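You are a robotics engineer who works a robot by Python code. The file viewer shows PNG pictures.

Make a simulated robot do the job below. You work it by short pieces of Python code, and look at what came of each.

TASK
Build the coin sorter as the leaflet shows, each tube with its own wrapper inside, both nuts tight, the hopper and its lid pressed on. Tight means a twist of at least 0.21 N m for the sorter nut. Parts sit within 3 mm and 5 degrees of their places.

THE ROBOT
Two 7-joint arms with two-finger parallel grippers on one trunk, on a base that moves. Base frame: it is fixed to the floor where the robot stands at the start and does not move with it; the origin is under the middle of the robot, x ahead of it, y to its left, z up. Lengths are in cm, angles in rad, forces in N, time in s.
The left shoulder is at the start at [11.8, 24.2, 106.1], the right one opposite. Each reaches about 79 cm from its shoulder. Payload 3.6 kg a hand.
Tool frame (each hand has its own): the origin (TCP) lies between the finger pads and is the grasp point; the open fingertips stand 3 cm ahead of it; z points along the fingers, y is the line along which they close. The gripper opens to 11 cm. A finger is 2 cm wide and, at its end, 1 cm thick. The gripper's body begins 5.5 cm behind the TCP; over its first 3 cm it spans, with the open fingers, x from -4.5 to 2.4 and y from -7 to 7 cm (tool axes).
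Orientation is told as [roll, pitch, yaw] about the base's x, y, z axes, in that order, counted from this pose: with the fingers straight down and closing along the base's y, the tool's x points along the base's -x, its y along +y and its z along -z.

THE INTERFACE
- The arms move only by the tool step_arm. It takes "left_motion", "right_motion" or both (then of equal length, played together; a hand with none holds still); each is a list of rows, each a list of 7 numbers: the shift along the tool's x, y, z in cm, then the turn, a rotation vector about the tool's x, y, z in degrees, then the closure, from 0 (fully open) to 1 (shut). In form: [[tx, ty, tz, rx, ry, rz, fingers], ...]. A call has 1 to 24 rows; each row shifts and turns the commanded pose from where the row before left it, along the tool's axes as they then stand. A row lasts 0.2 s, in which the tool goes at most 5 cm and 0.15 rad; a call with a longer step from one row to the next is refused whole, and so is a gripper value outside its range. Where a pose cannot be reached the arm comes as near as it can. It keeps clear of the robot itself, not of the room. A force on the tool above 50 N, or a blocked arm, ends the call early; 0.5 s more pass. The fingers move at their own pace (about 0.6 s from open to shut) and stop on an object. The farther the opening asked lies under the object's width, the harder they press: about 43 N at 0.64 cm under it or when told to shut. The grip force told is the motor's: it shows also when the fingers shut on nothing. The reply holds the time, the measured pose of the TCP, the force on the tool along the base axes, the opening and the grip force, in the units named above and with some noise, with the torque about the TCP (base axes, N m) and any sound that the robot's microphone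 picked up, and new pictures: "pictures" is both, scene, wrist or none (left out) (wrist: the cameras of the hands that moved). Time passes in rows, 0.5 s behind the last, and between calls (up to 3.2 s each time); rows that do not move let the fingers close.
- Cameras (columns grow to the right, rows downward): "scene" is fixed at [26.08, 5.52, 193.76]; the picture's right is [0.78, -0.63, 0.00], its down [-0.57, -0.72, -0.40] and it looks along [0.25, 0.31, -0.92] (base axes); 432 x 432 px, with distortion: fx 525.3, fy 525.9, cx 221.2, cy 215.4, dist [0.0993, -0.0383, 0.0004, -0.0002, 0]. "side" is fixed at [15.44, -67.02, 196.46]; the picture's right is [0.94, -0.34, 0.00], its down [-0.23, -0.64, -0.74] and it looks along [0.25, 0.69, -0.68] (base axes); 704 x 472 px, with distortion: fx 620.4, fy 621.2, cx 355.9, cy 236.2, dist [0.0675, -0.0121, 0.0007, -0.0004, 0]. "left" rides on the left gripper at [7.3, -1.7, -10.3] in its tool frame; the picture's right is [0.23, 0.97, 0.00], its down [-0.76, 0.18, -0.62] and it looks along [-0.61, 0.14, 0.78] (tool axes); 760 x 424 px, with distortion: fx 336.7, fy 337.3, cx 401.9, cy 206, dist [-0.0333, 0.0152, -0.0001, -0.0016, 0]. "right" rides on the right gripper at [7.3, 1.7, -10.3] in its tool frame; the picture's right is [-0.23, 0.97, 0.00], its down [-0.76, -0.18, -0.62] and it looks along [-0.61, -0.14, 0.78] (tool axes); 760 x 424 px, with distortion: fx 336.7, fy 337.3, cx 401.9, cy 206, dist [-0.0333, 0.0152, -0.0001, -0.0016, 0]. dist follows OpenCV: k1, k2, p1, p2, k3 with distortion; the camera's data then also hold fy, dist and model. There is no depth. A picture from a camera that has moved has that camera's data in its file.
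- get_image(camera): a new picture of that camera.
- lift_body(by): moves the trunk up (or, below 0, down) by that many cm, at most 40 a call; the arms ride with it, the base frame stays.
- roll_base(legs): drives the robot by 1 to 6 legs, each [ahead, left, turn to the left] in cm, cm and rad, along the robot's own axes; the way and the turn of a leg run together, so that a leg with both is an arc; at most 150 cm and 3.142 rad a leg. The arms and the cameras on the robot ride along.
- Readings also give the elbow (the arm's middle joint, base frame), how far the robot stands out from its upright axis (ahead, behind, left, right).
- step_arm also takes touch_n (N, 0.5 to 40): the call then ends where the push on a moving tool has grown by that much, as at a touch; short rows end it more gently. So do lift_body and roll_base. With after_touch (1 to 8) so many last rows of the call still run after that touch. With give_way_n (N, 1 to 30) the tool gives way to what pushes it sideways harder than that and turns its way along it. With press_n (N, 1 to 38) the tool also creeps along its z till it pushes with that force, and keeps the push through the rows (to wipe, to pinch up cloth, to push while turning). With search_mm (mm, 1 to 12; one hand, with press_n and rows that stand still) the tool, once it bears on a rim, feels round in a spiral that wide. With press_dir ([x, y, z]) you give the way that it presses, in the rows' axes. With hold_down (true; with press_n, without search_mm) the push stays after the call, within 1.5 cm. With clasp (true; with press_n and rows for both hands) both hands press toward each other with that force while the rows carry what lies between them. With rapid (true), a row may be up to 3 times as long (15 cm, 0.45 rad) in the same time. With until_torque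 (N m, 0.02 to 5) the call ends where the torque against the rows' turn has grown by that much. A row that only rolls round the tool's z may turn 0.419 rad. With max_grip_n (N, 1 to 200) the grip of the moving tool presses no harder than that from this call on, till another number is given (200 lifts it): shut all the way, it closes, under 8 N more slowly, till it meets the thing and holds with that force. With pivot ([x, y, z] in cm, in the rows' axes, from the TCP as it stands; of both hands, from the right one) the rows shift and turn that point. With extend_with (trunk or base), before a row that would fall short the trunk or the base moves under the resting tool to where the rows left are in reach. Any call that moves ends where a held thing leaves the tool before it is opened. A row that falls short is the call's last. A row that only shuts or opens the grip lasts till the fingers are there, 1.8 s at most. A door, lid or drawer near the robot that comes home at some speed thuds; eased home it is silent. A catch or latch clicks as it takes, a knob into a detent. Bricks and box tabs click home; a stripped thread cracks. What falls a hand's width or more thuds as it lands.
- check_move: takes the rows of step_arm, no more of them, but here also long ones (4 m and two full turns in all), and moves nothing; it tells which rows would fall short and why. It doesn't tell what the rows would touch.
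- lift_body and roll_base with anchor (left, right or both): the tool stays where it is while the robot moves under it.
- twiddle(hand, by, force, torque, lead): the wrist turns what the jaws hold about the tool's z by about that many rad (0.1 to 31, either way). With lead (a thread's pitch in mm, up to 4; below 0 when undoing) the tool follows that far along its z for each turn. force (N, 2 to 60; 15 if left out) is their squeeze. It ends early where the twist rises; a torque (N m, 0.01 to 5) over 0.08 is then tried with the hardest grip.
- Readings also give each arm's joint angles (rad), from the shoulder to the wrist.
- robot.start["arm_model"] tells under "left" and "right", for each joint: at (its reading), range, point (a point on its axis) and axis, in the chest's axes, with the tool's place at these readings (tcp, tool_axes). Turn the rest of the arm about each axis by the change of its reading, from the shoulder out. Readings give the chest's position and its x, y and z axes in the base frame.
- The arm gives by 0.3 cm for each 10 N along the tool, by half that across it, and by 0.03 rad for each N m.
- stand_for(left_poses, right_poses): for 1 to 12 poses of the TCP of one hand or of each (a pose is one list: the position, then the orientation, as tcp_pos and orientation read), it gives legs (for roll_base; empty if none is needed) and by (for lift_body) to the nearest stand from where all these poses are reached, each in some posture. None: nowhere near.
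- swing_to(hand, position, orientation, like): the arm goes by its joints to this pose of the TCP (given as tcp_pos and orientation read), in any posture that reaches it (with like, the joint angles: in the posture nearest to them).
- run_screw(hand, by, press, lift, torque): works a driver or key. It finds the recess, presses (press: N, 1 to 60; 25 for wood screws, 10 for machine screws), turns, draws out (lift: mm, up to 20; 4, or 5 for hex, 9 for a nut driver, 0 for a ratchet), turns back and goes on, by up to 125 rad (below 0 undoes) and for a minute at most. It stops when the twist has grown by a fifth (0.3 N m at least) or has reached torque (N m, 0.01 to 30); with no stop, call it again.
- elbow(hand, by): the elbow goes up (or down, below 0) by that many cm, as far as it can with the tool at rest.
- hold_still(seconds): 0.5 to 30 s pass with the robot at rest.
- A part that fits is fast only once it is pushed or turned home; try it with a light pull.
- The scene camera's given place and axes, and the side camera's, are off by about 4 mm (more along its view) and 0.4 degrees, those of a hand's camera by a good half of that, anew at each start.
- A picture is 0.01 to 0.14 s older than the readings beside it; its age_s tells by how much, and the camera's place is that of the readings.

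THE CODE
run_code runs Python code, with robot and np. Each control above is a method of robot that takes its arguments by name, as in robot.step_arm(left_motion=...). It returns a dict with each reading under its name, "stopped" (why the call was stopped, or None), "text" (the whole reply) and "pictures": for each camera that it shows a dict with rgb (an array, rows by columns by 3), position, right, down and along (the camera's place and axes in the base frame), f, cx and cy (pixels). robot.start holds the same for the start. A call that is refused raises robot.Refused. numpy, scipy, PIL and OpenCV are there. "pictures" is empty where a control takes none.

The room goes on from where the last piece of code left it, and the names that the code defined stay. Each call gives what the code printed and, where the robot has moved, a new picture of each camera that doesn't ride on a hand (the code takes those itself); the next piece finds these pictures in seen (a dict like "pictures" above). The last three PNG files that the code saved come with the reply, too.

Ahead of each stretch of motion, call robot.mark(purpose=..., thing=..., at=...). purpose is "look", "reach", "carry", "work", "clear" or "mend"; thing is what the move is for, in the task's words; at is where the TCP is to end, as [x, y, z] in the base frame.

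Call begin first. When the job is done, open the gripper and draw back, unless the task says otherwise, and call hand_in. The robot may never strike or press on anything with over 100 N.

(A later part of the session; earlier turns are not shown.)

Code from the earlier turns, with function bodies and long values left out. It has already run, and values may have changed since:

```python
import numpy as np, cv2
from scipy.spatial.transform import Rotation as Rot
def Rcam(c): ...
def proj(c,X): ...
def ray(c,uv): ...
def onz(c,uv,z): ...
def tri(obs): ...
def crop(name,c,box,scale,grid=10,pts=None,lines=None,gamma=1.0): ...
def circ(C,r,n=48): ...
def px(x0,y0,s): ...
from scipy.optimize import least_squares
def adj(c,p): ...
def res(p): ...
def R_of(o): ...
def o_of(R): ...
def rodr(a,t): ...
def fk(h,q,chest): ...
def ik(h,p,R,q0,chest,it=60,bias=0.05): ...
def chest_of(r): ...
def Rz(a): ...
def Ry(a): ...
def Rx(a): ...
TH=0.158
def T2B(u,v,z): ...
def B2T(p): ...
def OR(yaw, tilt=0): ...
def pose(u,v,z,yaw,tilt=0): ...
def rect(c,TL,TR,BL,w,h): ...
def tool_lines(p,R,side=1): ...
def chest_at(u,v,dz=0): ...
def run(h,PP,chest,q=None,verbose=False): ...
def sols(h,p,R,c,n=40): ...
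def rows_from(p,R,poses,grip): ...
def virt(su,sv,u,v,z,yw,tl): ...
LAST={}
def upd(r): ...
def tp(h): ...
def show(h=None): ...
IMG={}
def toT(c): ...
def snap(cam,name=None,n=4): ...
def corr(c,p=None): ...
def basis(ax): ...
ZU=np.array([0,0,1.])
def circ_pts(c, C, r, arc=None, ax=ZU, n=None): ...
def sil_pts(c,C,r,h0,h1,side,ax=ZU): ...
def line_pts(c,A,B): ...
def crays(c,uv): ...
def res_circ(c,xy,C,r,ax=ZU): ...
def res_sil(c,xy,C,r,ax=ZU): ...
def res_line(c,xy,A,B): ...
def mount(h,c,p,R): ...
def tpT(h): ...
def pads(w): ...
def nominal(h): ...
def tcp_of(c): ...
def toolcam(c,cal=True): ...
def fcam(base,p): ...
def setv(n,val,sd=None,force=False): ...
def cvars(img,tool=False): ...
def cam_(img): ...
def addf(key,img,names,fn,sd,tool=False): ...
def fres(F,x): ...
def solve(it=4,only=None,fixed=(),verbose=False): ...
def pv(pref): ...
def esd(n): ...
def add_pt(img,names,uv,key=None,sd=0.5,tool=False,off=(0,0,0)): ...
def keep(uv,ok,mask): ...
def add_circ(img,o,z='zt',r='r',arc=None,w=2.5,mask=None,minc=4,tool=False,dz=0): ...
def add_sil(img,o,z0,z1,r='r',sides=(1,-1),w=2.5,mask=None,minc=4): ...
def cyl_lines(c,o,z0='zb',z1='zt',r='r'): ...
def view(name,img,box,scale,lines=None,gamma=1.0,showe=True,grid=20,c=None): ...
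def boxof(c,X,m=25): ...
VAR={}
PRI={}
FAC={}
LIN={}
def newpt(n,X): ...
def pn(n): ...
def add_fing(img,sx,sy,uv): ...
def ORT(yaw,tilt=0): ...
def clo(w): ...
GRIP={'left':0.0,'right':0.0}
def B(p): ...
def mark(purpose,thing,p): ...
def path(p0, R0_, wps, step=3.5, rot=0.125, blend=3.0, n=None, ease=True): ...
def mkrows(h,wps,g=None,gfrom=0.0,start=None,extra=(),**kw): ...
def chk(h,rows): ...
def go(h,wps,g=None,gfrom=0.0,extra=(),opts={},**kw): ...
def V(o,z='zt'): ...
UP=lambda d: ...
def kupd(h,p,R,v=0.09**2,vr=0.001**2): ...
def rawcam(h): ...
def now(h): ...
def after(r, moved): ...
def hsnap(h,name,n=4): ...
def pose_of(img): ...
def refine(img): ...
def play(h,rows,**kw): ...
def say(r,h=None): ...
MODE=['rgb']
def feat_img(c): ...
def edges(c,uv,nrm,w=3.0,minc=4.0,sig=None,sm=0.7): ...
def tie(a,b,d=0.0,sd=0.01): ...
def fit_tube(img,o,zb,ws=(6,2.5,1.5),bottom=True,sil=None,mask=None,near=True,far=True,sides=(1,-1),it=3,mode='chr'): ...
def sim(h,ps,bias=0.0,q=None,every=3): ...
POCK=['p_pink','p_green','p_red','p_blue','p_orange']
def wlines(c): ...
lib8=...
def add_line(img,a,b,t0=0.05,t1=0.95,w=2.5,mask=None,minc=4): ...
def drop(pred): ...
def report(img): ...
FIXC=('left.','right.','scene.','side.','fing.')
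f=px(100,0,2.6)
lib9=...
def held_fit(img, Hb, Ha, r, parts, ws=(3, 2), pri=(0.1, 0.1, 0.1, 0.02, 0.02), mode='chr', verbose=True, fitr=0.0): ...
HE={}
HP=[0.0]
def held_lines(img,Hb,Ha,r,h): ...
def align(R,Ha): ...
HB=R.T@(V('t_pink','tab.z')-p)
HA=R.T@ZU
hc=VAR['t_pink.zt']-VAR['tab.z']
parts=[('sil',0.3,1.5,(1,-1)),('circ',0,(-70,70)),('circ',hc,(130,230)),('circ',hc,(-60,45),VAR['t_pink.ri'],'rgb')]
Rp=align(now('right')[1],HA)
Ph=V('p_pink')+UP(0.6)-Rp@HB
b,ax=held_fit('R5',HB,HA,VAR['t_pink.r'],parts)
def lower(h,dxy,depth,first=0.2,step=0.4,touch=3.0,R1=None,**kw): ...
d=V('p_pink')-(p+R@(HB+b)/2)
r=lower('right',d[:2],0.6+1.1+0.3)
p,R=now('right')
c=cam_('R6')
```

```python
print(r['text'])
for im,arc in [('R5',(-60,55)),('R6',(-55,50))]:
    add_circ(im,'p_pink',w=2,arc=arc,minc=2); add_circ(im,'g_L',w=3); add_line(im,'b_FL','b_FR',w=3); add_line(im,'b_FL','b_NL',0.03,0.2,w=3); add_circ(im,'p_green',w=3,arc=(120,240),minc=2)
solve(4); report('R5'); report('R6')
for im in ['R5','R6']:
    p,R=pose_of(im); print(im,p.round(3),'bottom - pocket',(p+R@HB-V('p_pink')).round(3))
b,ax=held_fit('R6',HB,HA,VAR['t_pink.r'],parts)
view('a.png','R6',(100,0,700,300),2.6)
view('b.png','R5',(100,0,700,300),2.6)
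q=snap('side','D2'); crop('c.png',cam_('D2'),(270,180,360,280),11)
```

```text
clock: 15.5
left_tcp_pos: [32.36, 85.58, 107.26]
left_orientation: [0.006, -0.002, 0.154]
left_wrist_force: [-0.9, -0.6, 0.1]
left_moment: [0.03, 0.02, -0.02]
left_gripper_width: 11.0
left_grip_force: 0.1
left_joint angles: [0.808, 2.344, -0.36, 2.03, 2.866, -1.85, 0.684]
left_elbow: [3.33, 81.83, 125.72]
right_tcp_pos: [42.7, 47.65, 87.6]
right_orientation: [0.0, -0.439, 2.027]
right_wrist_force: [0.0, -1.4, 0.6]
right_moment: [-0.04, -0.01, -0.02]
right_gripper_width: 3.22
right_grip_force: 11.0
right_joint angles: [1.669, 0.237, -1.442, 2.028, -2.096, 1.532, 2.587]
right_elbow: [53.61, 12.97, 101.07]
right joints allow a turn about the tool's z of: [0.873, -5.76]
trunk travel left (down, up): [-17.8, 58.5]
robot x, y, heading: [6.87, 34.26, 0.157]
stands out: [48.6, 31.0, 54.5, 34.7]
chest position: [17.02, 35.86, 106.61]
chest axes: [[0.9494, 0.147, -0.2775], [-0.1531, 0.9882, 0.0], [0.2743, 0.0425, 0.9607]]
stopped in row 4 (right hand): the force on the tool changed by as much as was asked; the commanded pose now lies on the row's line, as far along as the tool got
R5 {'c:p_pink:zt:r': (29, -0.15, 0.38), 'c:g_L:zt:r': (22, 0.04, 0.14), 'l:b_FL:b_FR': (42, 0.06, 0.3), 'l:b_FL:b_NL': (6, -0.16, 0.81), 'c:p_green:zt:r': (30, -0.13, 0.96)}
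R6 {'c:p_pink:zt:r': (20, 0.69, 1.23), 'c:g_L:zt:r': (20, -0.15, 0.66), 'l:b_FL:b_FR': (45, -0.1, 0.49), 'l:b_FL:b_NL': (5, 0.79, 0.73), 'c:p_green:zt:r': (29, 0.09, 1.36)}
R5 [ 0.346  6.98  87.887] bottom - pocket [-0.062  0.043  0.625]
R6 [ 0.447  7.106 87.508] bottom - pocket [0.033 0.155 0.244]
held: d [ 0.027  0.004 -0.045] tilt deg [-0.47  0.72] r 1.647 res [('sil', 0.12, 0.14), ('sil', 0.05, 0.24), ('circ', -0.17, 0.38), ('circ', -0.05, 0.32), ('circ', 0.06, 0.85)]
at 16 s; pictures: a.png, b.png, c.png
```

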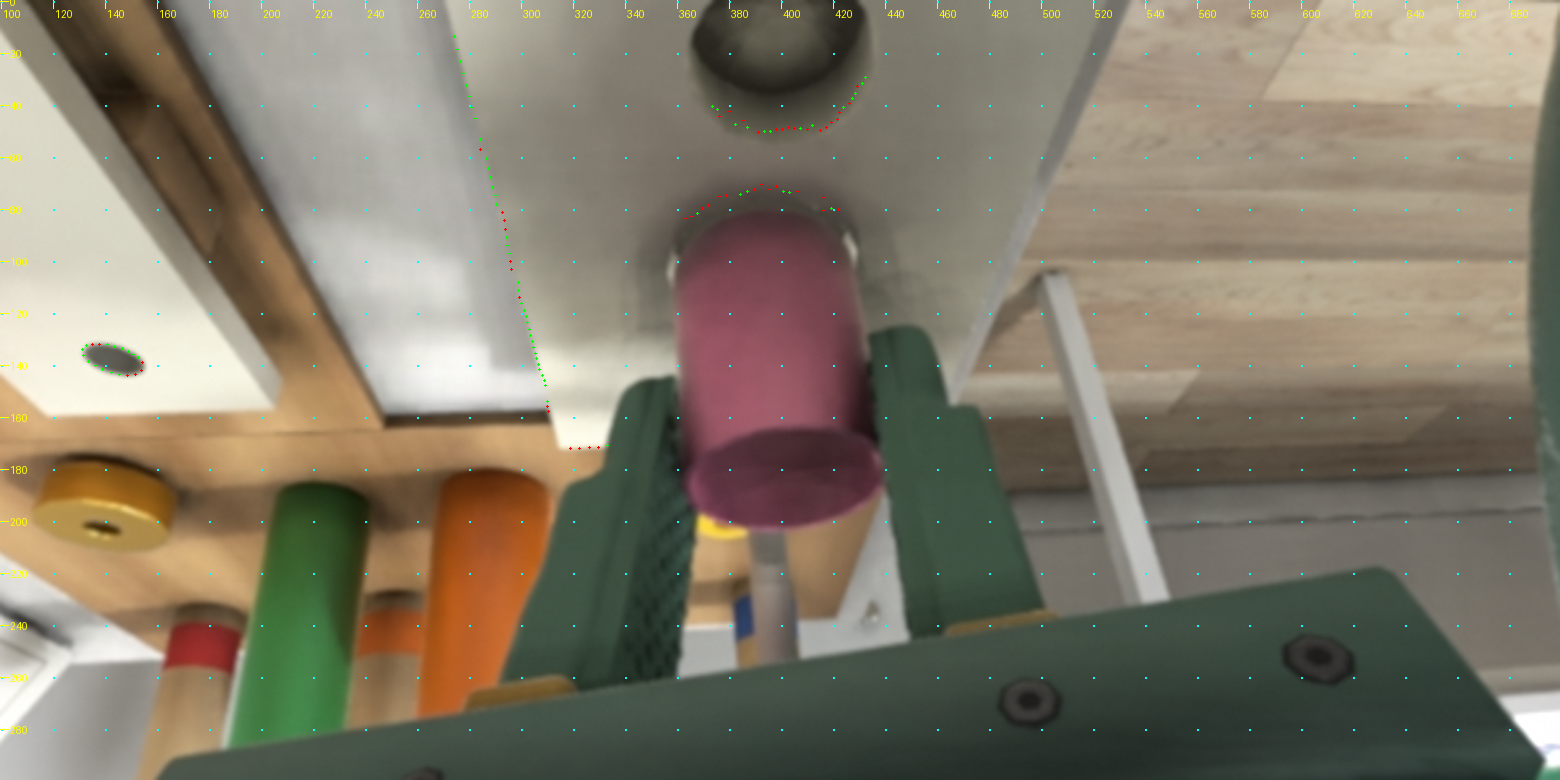

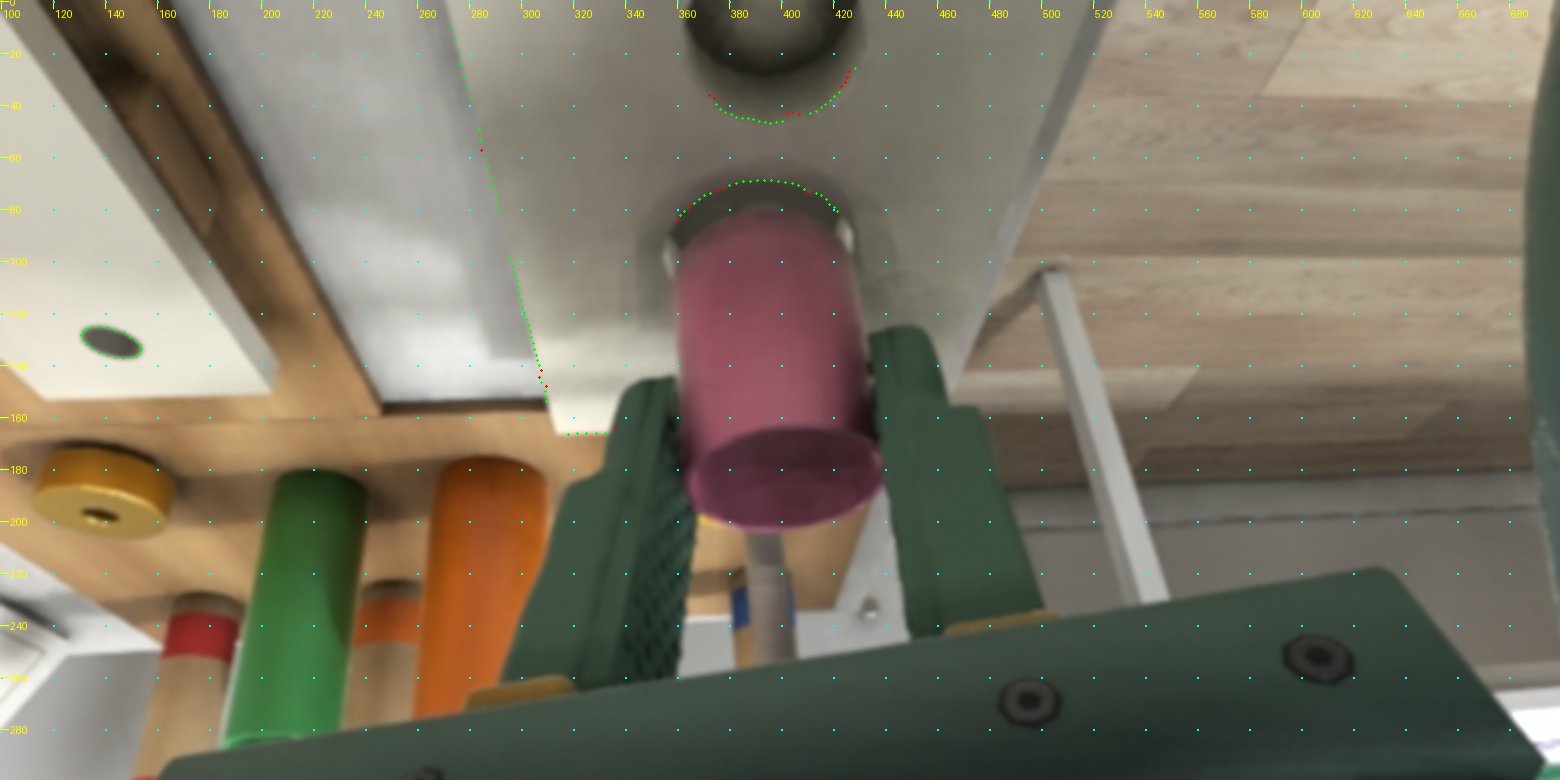

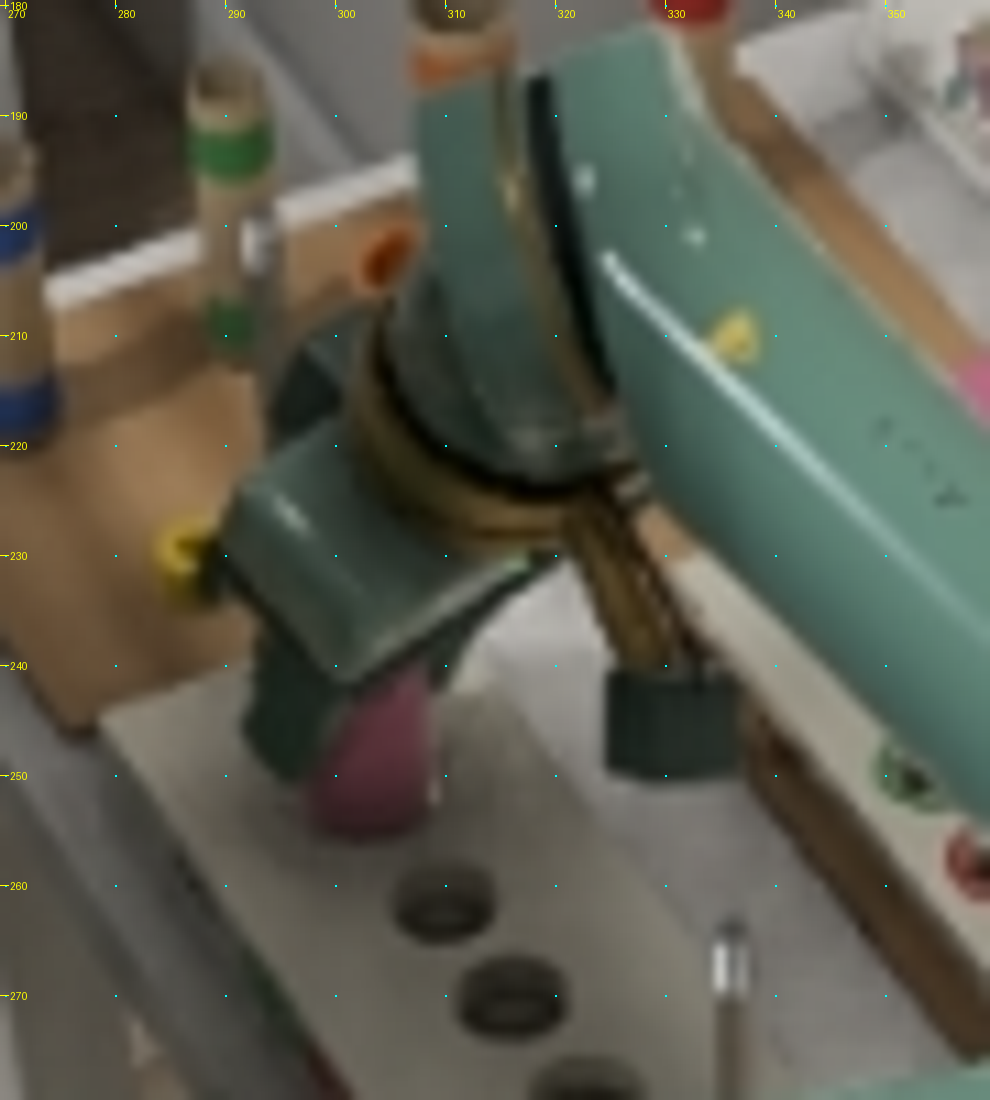

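```python
drop(lambda k:k[0]=='R6')
for i in range(3): PRI[f'R6.n{i}']=(0,0.12)
for i in range(3,6): PRI[f'R6.n{i}']=(0,0.0015)
hs=IMG['R6']
for w in (5,3,2):
    add_circ('R6','g_L',w=w); add_line('R6','b_FL','b_FR',w=w); add_line('R6','b_FL','b_NL',0.03,0.17,w=w)
    if w<5: add_circ('R6','p_pink',w=w+1,arc=(-55,50),minc=2); add_circ('R6','p_green',w=w+1,arc=(120,240),minc=2)
    solve(5,only=lambda k:k[0]=='R6',fixed=FIXC+('p_','g_','b_','base'))
solve(3); report('R6'); pv('R6')
for im in ['R5','R6']:
    p,R=pose_of(im); print(im,p.round(3),np.degrees(o_of(R)).round(2),'bottom - pocket',(p+R@HB-V('p_pink')).round(3))
def enh(name,img,box,scale,lo,hi,lines=None):
    c=dict(cam_(img)); c['rgb']=np.clip((c['rgb']-lo)/(hi-lo)*255,0,255); view(name,img,box,scale,lines=lines,c=c)
enh('a.png','R6',(340,30,450,125),12,30,140)
enh('b.png','R5',(340,30,450,125),12,30,140)
```

```text
R6 {'c:g_L:zt:r': (22, 0.0, 0.1), 'l:b_FL:b_FR': (44, 0.07, 0.46), 'l:b_FL:b_NL': (4, 0.08, 0.08), 'c:p_pink:zt:r': (23, 0.78, 1.95), 'c:p_green:zt:r': (31, 0.02, 0.7)}
R6 n0=0.011(0.039) n1=-0.068(0.041) n2=-0.151(0.041) n3=0.001(0.001) n4=-0.000(0.001) n5=0.001(0.001)
R5 [ 0.359  7.007 87.872] [ 1.0000e-01 -2.5330e+01  1.0707e+02] bottom - pocket [-0.058  0.047  0.619]
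R6 [ 0.42   6.92  87.548] [  0.11 -25.22 107.01] bottom - pocket [ 0.006 -0.049  0.294]
at 16 s; pictures: a.png, b.png
```

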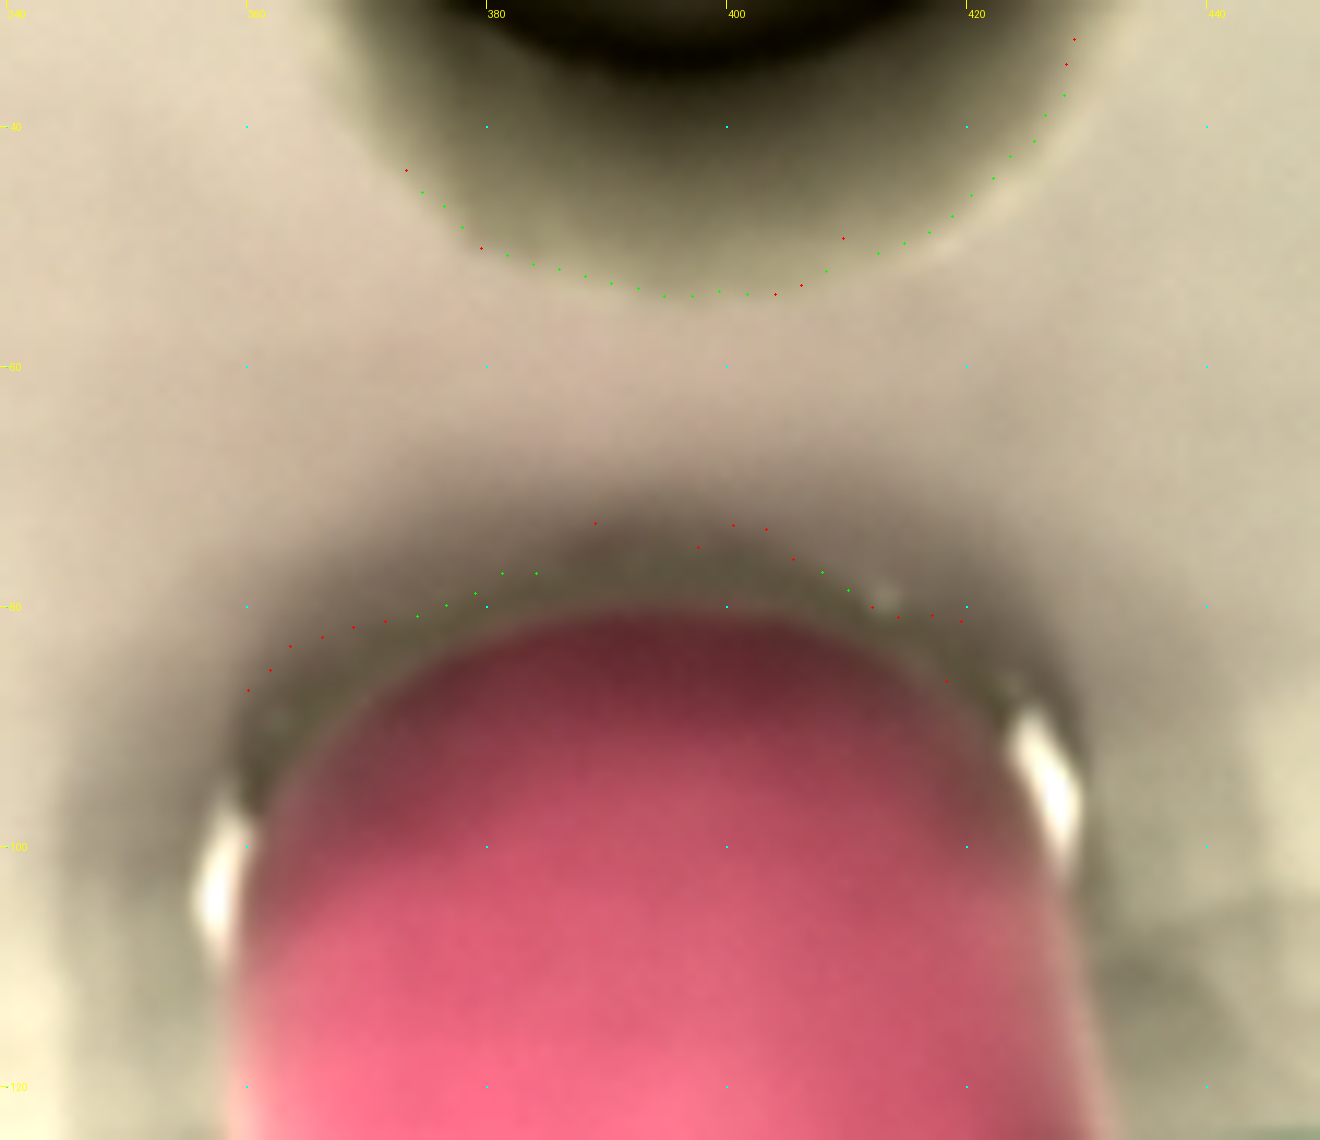

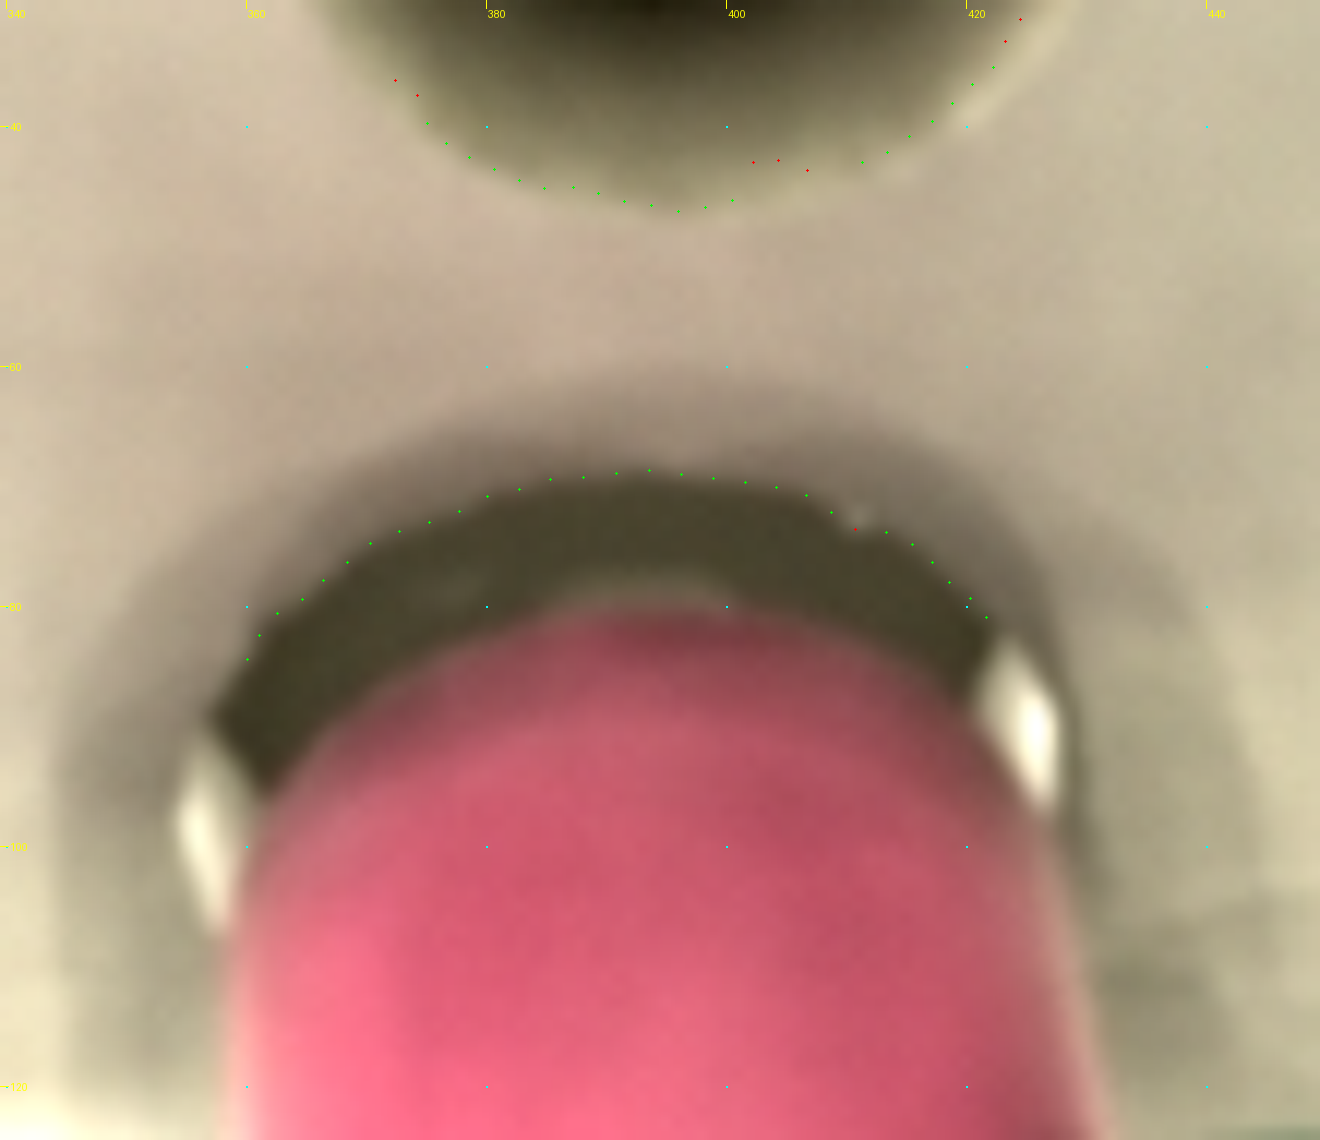

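```python
drop(lambda k:k==('R6','c:p_pink:zt:r'))
refine('R6')
mark('carry','pink cup tube',now('right')[0]-UP(1.1))
r=lower('right',(0.03,-0.19),1.5,first=0.0,step=0.3)
p,R=now('right'); print('bottom',p+R@HB)
hsnap('right','R7')
c=cam_('R7'); view('a.png','R7',(300,30,500,230),6,lines=[proj(c,circ(V('p_pink'),VAR['p_pink.r']))]+held_lines('R7',HB,HA,VAR['t_pink.r'],hc),gamma=0.7)
```

```text
refine [ 0.006 -0.171  0.   ]
   + stopped in row 6 (right hand) the force on the tool changed by as much as was asked; the commanded pose now lies on the row's line, as far along as the tool got
   STOPPED stopped in row 6 (right hand): the force on the tool changed by as much as was asked; the commanded pose now lies on the row's line, as far along as the tool got
right t 17.3 T [ 0.35  6.85 86.36] rpy [-6.0000e-02 -2.5390e+01  1.0713e+02] F [1.5, 0.5, 2.1] M [0.04, -0.04, 0.0] w 3.22 g 11.4 elb [  5. -30. 100.] q [1.65, 0.25, -1.46, 2.04, -2.12, 1.51, 2.59] inn [-0.    0.11  0.02]
went [-0.07 -0.07 -1.19]
bottom [ 0.14987573  7.53228857 81.34620689]
at 17 s; pictures: scene, side, a.png
```

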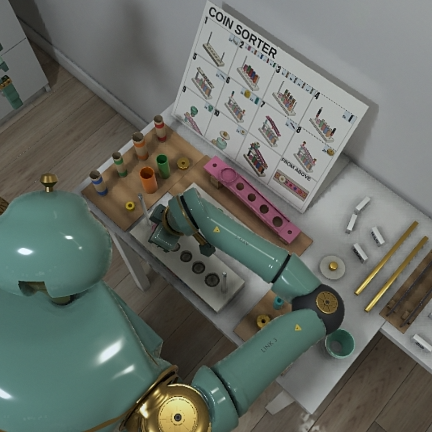

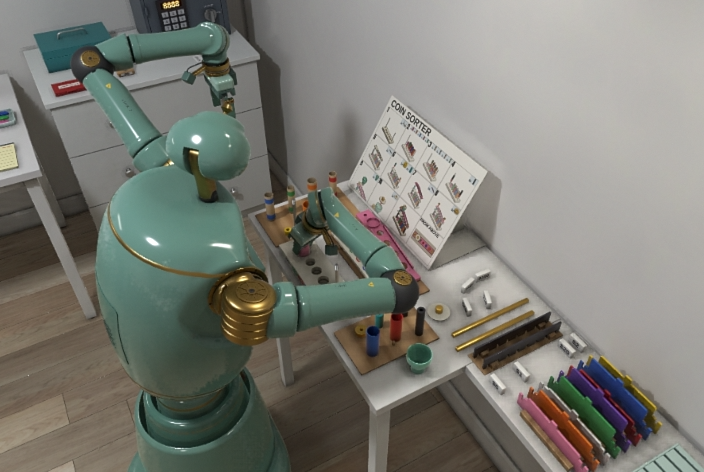

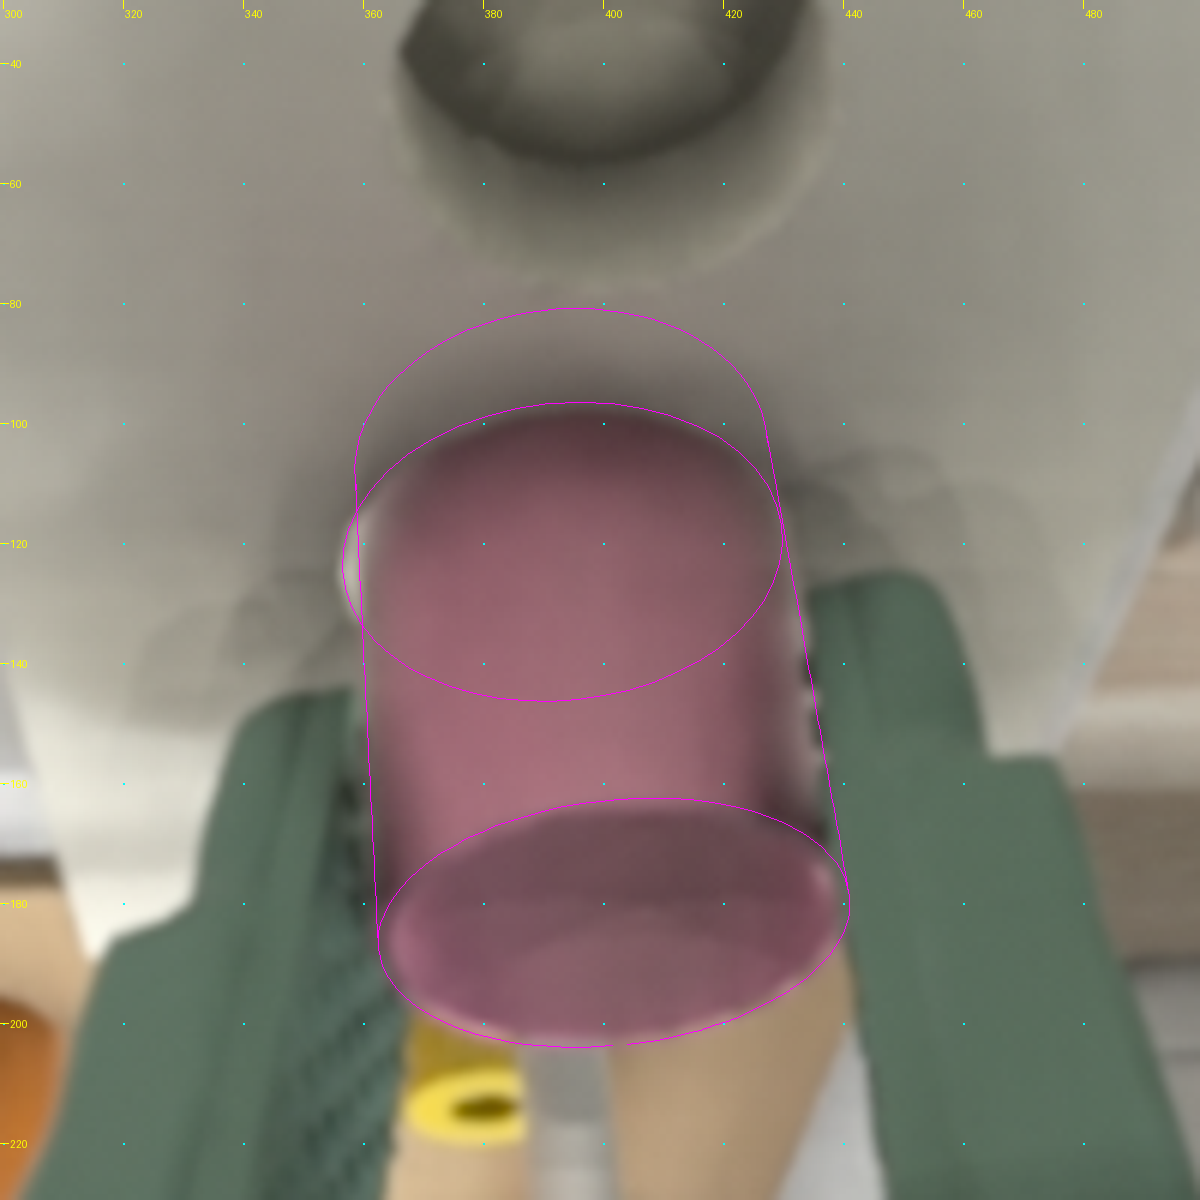

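```python
for w in (5,3,2):
    add_circ('R7','g_L',w=w); add_line('R7','b_FL','b_FR',w=w)
    if w<5: add_circ('R7','p_green',w=w+1,arc=(120,240),minc=2)
    solve(5,only=lambda k:k[0]=='R7',fixed=FIXC+('p_','g_','b_','base'))
solve(2)
z3,z6,z7=[(lambda p,R:(p+R@HB)[2])(*pose_of(i)) for i in['R3','R6','R7']]; print(z3,z6,z7)
tie('base.z','tab.z',z6-z3,0.05); tie('base.z','base.floor',1.2,0.03); tie('mat.z','tab.z',0.4,0.12)
setv('t_pink.r',1.68,0.03,force=True)
solve(4)
for k in ['tab','mat','base','tube','wrap','guide','right','t_pink','p_pink']: pv(k)
z3,z6,z7=[(lambda p,R:(p+R@HB)[2])(*pose_of(i)) for i in['R3','R6','R7']]; print(z3,z6,z7)
refine('R7')
def release(h,w): return [[0,0,0,0,0,0,clo(w)]]
def leave(h,w,wps,g=None,gfrom=0.0,**kw):
    pre=release(h,w); old=GRIP[h]; GRIP[h]=clo(w)
    rows,ps=mkrows(h,wps,g,gfrom,**kw); GRIP[h]=old
    assert chk(h,pre+rows)
    print(len(rows),'rows ->',np.round(wps[-1][0],2)); return play(h,pre+rows)
p,R=now('right'); Hv=V('t_blue')+UP(0.8+6)
mark('clear','pink cup tube',Hv)
r=leave('right',5.0,[(p-7*R[:,2]+UP(1),R),(np.array([4,-12,101.]),ORT(97,8)),(Hv,ORT(90))],blend=5)
hsnap('right','R8')
for n,rr in dict(t_green=1.27,t_red=1.33,t_blue=1.43,t_orange=1.6).items(): setv(n+'.r',rr); setv(n+'.ri',rr-0.13)
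c=cam_('R8'); view('a.png','R8',(100,0,700,300),2.6,lines=cyl_lines(c,'t_blue','mat.z')+cyl_lines(c,'t_red','mat.z'))
```

```text
80.11160449219147 82.5175962236549 81.36953210385958
tab z=79.948(0.082)
mat z=80.294(0.105)
base z=82.265(0.075) floor=81.146(0.077)
tube z=87.912(0.083)
wrap z=89.093(0.090)
guide z=82.491(0.082)
right c0=0.131(0.033) c1=0.073(0.054) c2=-0.491(0.062) c3=0.005(0.002) c4=-0.004(0.002) c5=-0.001(0.001)
t_pink u=40.083(0.070) v=-26.191(0.045) zt=84.328(0.075) r=1.661(0.007) ri=1.544(0.010)
p_pink u=0.197(0.034) v=7.634(0.055) zt=82.260(0.075) r=1.723(0.006)
80.05166075498049 82.5386423735863 81.39080653326369
refine [ 0.027 -0.043  0.045]
14 rows -> [  0.57 -27.86  94.71]
right t 20.9 T [  0.48 -27.8   94.84] rpy [-7.000e-02  9.000e-02  8.999e+01] F [0.2, -0.3, -0.4] M [-0.01, -0.04, -0.05] w 5.06 g 0.0 elb [-13. -53. 109.] q [2.08, 1.24, -1.49, 2.41, -2.03, 2.12, 2.04] inn [-0.11  0.08  0.16]
at 21 s; pictures: scene, side, a.png
```

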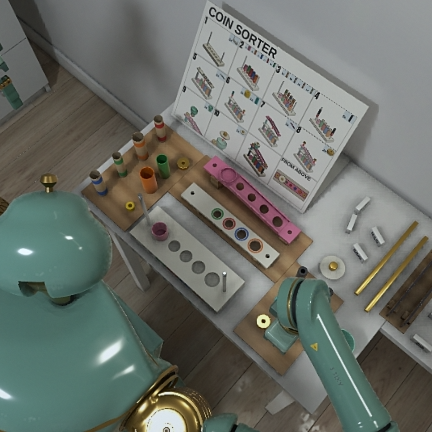

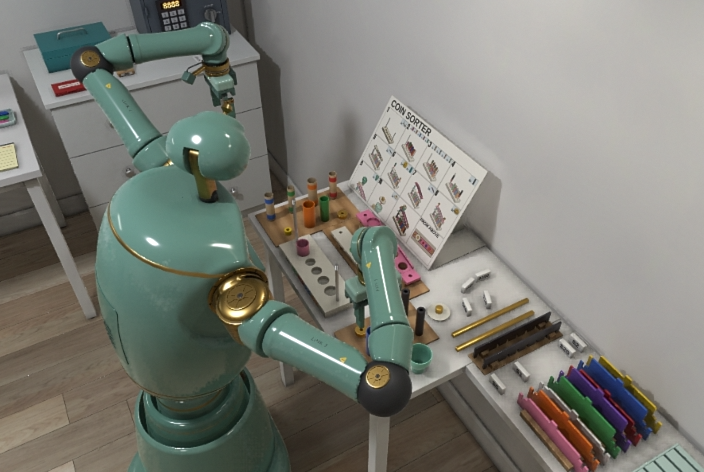

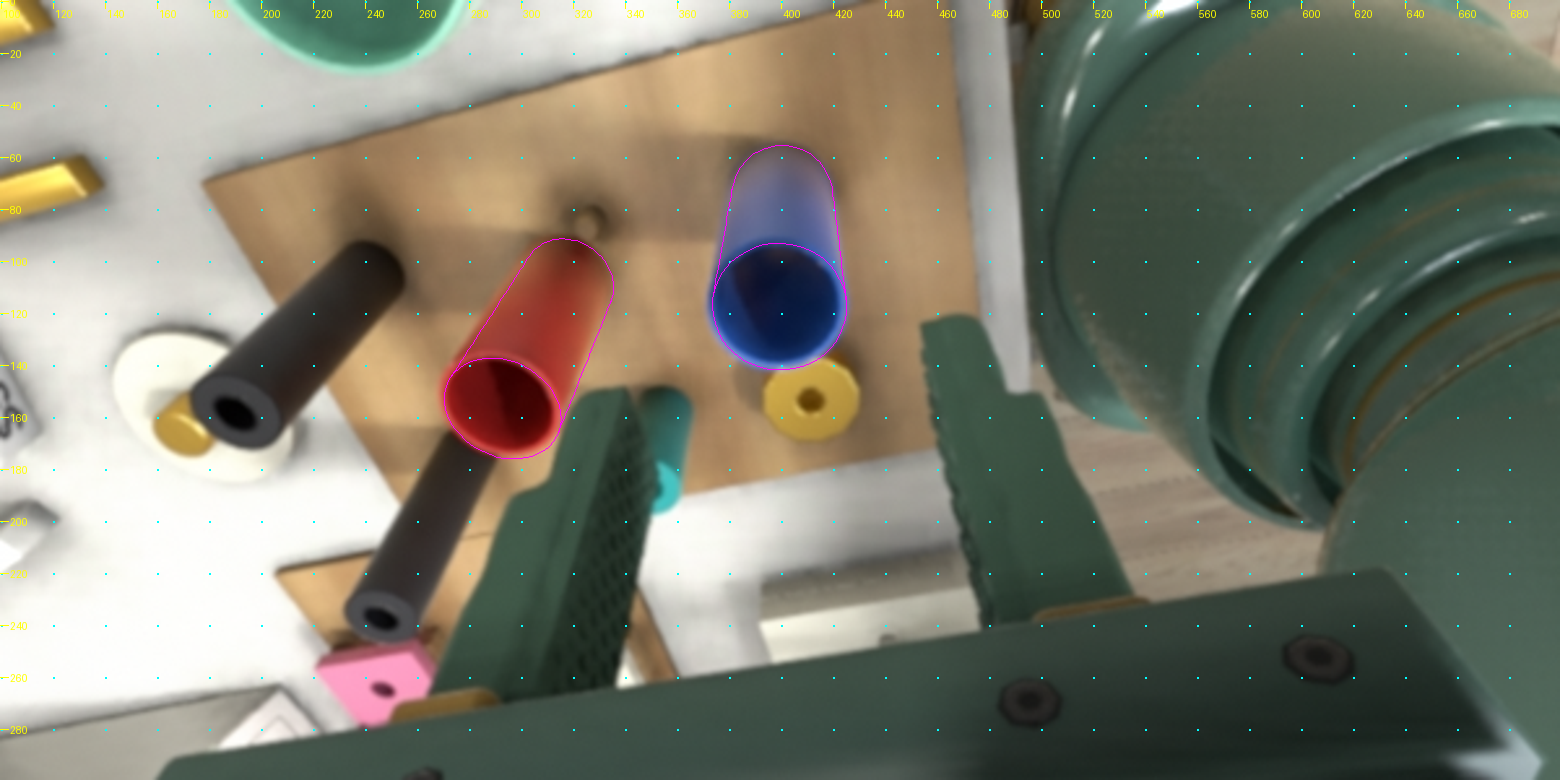

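```python
def contact(img,Hvar,surf,d=0.0,sd=0.04):
    # TCP height in picture img minus Hvar equals surface height + d
    c=IMG[img]; M=Rcam(c); z=tcp_of(c)[0][2]; setv(Hvar,z-VAR[surf]-d)
    co={f'{img}.n{i}':M[i,2] for i in range(3)}; co[Hvar]=-1; co[surf]=-1
    LIN[('contact',img,Hvar)]=(co,d-z,sd)
del LIN[('base.z','tab.z')]
contact('R3','H.pink','tab.z'); contact('R6','H.pink','base.z'); contact('R7','H.pink','base.floor')
f=px(100,0,2.6)
for n,XY in dict(black2=(235,412),black1=(381,618),nut2=(811,400),matR_FR=(201,183),r_R=(384,690),matM_FR=(275,574),b_FR=(760,622)).items(): add_pt('R8',pn(n),f(*XY),sd=0.8)
solve(3)
def mask_fing(img,extra=0):
    # True where a pixel is not on the gripper
    c=toolcam(IMG[img]); w=IMG[img].get('w',11.0); m=np.zeros(c['rgb'].shape[:2],np.uint8)
    for s in (1,-1):
        for (z0,z1,t) in [(0.7,3.05,1.05),(-5.5,0.9,1.75)]:
            X=np.array([[x,s*(w/2+y),z] for x in(-1,1) for y in(-0.03,t) for z in(z0,z1)])
            cv2.fillConvexPoly(m,cv2.convexHull(proj(c,X).round().astype(np.int32)),1)
    X=np.array([[2.4,y,-5.4] for y in np.linspace(-6,6,7)]); uv=proj(c,X); k=np.polyfit(uv[:,0],uv[:,1],1)
    vv,uu=np.mgrid[:m.shape[0],:m.shape[1]]; m[vv>np.polyval(k,uu)-3]=1
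    m=cv2.dilate(m,np.ones((5+extra,5+extra),np.uint8))
    return lambda e:m[np.clip(e[:,1].round().astype(int),0,m.shape[0]-1),np.clip(e[:,0].round().astype(int),0,m.shape[1]-1)]==0
mk=mask_fing('R8')
fit_tube('R8','t_blue','mat.z',ws=(3,2),mask=mk); fit_tube('R8','t_red','mat.z',ws=(3,2),mask=mk,bottom=False)
for o in ['black1','black2']:
    setv(o+'.r',0.9); setv(o+'.ri',0.42)
    add_sil('R8',o,82 if o=='black2' else 84,88,mask=mk); add_circ('R8',o,r='ri',w=2.5)
add_circ('R8','black2',z='mat.z',arc=(-65,65))
setv('nut2.r',1.55); setv('nut2.ri',0.35); MODE[0]='chr'; add_circ('R8','nut2',arc=(50,310)); MODE[0]='rgb'
add_line('R8','matR_NR','matR_FR',0.1,0.95)
solve(4); report('R8')
for k in ['tab','mat','base','tube','right','R8','t_blue','t_red','black1','black2','nut2','H']: pv(k)
view('a.png','R8',(150,30,470,270),4.5)
c=chest_of(LAST)
pT=V('t_orange')+UP(6.8); RT=ORT(0)
qg,ep,er,P_=ik('left',T2B(*pT),Rz(TH)@RT,[2.3,0.8,-1.75,1.95,2.5,-1.9,1.6],c); print(qg.round(2),ep,B2T(P_[3]))
q0=np.array(LAST['left_joint angles'])
for s in np.linspace(0,1,11):
    p,R,P_,_=fk('left',q0+(qg-q0)*s,c); print(B2T(p).round(1),(Rz(-TH)@R)[:,2].round(2),B2T(P_[3]).round(0))
```

```text
R8 {'pt:black2.u': (2, 0.39, 0.51), 'pt:black1.u': (2, 0.16, 0.28), 'pt:nut2.u': (2, -0.06, 0.13), 'pt:matR_FR.u': (2, 0.3, 0.3), 'pt:r_R.u': (2, 0.15, 0.18), 'pt:matM_FR.u': (2, 0.29, 0.33), 'pt:b_FR.u': (2, 0.13, 0.18), 's:t_blue:r:1': (19, -0.13, 0.34), 's:t_blue:r:-1': (19, 0.08, 0.35), 'c:t_blue:mat.z:r': (22, 0.06, 0.25), 'c:t_blue:zt:r': (31, 0.05, 0.17), 'c:t_blue:zt:ri': (27, 0.02, 0.2), 's:t_red:r:1': (25, 0.05, 0.2), 's:t_red:r:-1': (17, 0.04, 0.14), 'c:t_red:zt:r': (26, -0.01, 0.26), 'c:t_red:zt:ri': (25, 0.01, 0.12), 's:black1:r:1': (19, 0.06, 0.31), 's:black1:r:-1': (18, 0.03, 0.18), 'c:black1:zt:ri':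 (17, -0.02, 0.23), 's:black2:r:1': (29, 0.01, 0.15), 's:black2:r:-1': (27, 0.03, 0.12), 'c:black2:zt:ri': (19, -0.14, 0.3), 'c:black2:mat.z:r': (12, 0.04, 0.14), 'c:nut2:zt:r': (43, -0.01, 0.23), 'l:matR_NR:matR_FR': (50, -0.05, 0.99)}
tab z=79.985(0.088)
mat z=80.319(0.095)
base z=82.243(0.075) floor=81.134(0.077)
tube z=87.892(0.080)
right c0=0.106(0.026) c1=0.025(0.048) c2=-0.496(0.059) c3=0.002(0.001) c4=-0.002(0.001) c5=-0.001(0.001)
R8 n0=0.018(0.040) n1=0.034(0.039) n2=-0.002(0.049) n3=-0.001(0.001) n4=0.000(0.001) n5=-0.000(0.001)
t_blue u=0.598(0.040) v=-27.827(0.045) zt=87.894(0.081) r=1.495(0.007) ri=1.323(0.009)
t_red u=7.420(0.044) v=-26.924(0.045) zt=87.891(0.081) r=1.379(0.007) ri=1.225(0.011)
black1 u=12.977(0.052) v=-21.959(0.054) zt=88.593(0.083) r=0.941(0.008) ri=0.413(0.009)
black2 u=12.978(0.051) v=-28.465(0.045) zt=88.593(0.083) r=0.959(0.007) ri=0.429(0.007)
nut2 u=0.971(0.041) v=-22.121(0.057) zt=81.852(0.108) r=1.474(0.012) ri=0.350(9.000)
H pink=5.215(0.072)
[ 2.23  0.85 -1.74  2.16  2.43 -1.86  1.87] 1.7404671430534633e-14 [ -3.53015812  45.23078573 113.97679767]
[ -4.   46.1 107.4] [ 0.  0. -1.] [-33.  47. 126.]
[ -3.8  46.3 104. ] [ 0.03 -0.13 -0.99] [-33.  50. 121.]
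[ -2.7  45.2 100.6] [ 0.05 -0.24 -0.97] [-32.  52. 117.]
[-1.  42.9 97.8] [ 0.04 -0.33 -0.94] [-30.  54. 112.]
[ 1.1 39.6 95.8] [ 0.01 -0.39 -0.92] [-27.  55. 109.]
[ 3.1 35.6 94.5] [-0.02 -0.42 -0.91] [-23.  55. 107.]
[ 4.7 31.4 93.9] [-0.06 -0.41 -0.91] [-18.  54. 106.]
[ 5.9 27.3 93.9] [-0.09 -0.36 -0.93] [-14.  53. 106.]
[ 6.6 23.5 94. ] [-0.09 -0.27 -0.96] [-10.  51. 108.]
[ 7.  20.5 94.3] [-0.06 -0.15 -0.99] [ -6.  48. 110.]
[ 7.3 18.4 94.7] [ 0. -0. -1.] [ -4.  45. 114.]
at 21 s; pictures: a.png
```

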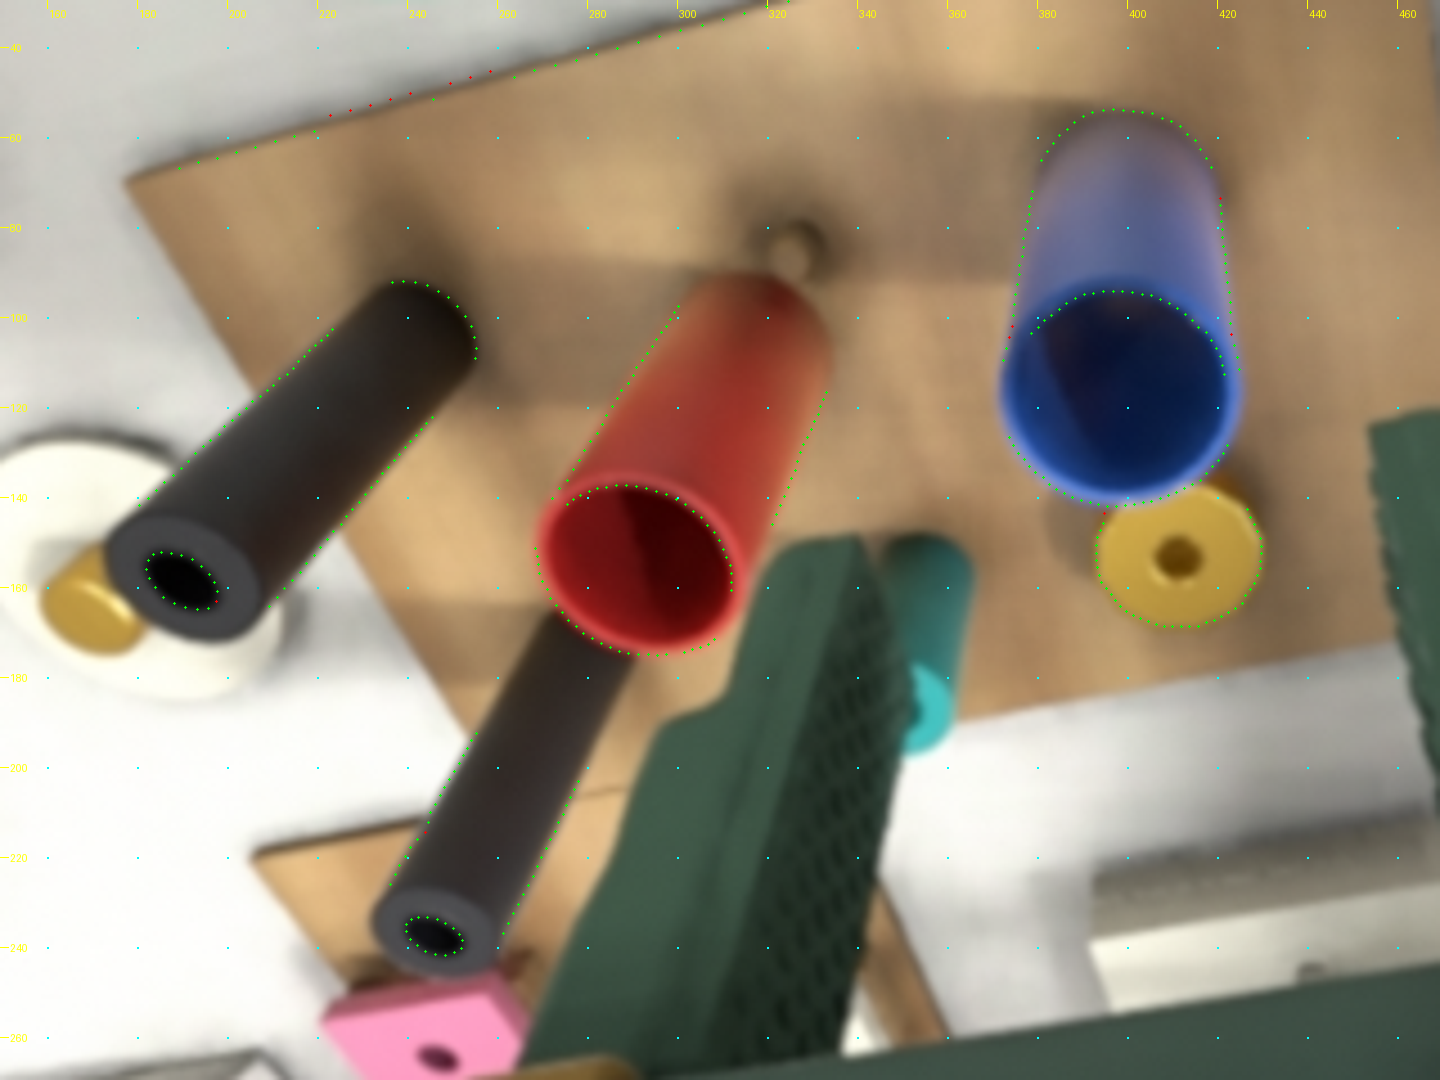

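```python
pT=V('t_orange',101.0); RT=ORT(-45)
qg,ep,er,P_=ik('left',T2B(*pT),Rz(TH)@RT,[2.3,0.8,-1.7,2.0,2.55,-1.9,1.0],c); print(qg.round(2),ep,B2T(P_[3]))
low=[]
for s in np.linspace(0,1,11):
    p,R,P_,_=fk('left',q0+(qg-q0)*s,c); low.append(min(B2T(p+R@np.array([x,y,3]))[2] for x in(-1,1) for y in(-6.5,6.5)))
print(np.round(low,1)); assert min(low)>93
mark('reach','orange tube',V('t_orange')+UP(0.8))
r=robot.swing_to(hand='left',position=[float(x) for x in T2B(*pT)],orientation=[float(x) for x in o_of(Rz(TH)@RT)],like=[float(x) for x in qg])
after(r,{'left':None}); say(r,'left')
hsnap('left','L2')
for n,rr in dict(w_green=1.05,w_red=1.1,w_blue=1.22,w_orange=1.38).items(): setv(n+'.r',rr); setv(n+'.ri',rr-0.08)
c=cam_('L2'); view('a.png','L2',(100,0,700,300),2.6,lines=sum([cyl_lines(c,o,'mat.z') for o in['t_orange','t_green','w_green','w_orange','w_red']],[])+wlines(c))
```

```text
[ 2.35  0.83 -1.68  2.08  2.66 -2.    1.13] 4.5496934130773415e-14 [ -4.33191818  44.71642624 116.93550711]
[104.4 100.6  97.   94.3  92.6  91.9  92.   92.9  94.3  96.   98. ]
Traceback (most recent call last):
  File "code31", line 7, in <module>
    print(np.round(low,1)); assert min(low)>93
                                   ^^^^^^^^^^^
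AssertionError
at 21 s; pictures: none, as the robot has not moved
```

```python
dm=[]
for s in np.linspace(0,1,21):
    p,R,P_,_=fk('left',q0+(qg-q0)*s,c); X=np.array([B2T(p+R@np.array([x,y,z])) for x in(-1,1) for y in(-6.5,6.5) for z in(3,-2,-6)])
    dm.append([np.linalg.norm(X-V('rodL_top'),axis=1).min(),min(np.linalg.norm(X-V(o),axis=1).min() for o in['w_blue','w_green','w_orange'])])
print(np.min(dm,0)); assert np.min(dm)>3
mark('reach','orange tube',V('t_orange')+UP(0.8))
r=robot.swing_to(hand='left',position=[float(x) for x in T2B(*pT)],orientation=[float(x) for x in o_of(Rz(TH)@RT)],like=[float(x) for x in qg])
after(r,{'left':None}); say(r,'left')
hsnap('left','L2')
for n,rr in dict(w_green=1.05,w_red=1.1,w_blue=1.22,w_orange=1.38).items(): setv(n+'.r',rr); setv(n+'.ri',rr-0.08)
c=cam_('L2'); view('a.png','L2',(100,0,700,300),2.6,lines=sum([cyl_lines(c,o,'mat.z') for o in['t_orange','t_green','w_green','w_orange','w_red']],[])+wlines(c))
```

```text
[3.58710617 5.60191881]
left t 24.0 T [  7.38  18.49 101.03] rpy [ -0.09   0.16 -45.02] F [-0.7, 0.2, 0.2] M [-0.03, 0.03, 0.02] w 11.0 g 0.0 elb [ -4.  45. 117.] q [2.36, 0.83, -1.68, 2.08, 2.67, -2.01, 1.13] inn 0
at 24 s; pictures: scene, side, a.png
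```

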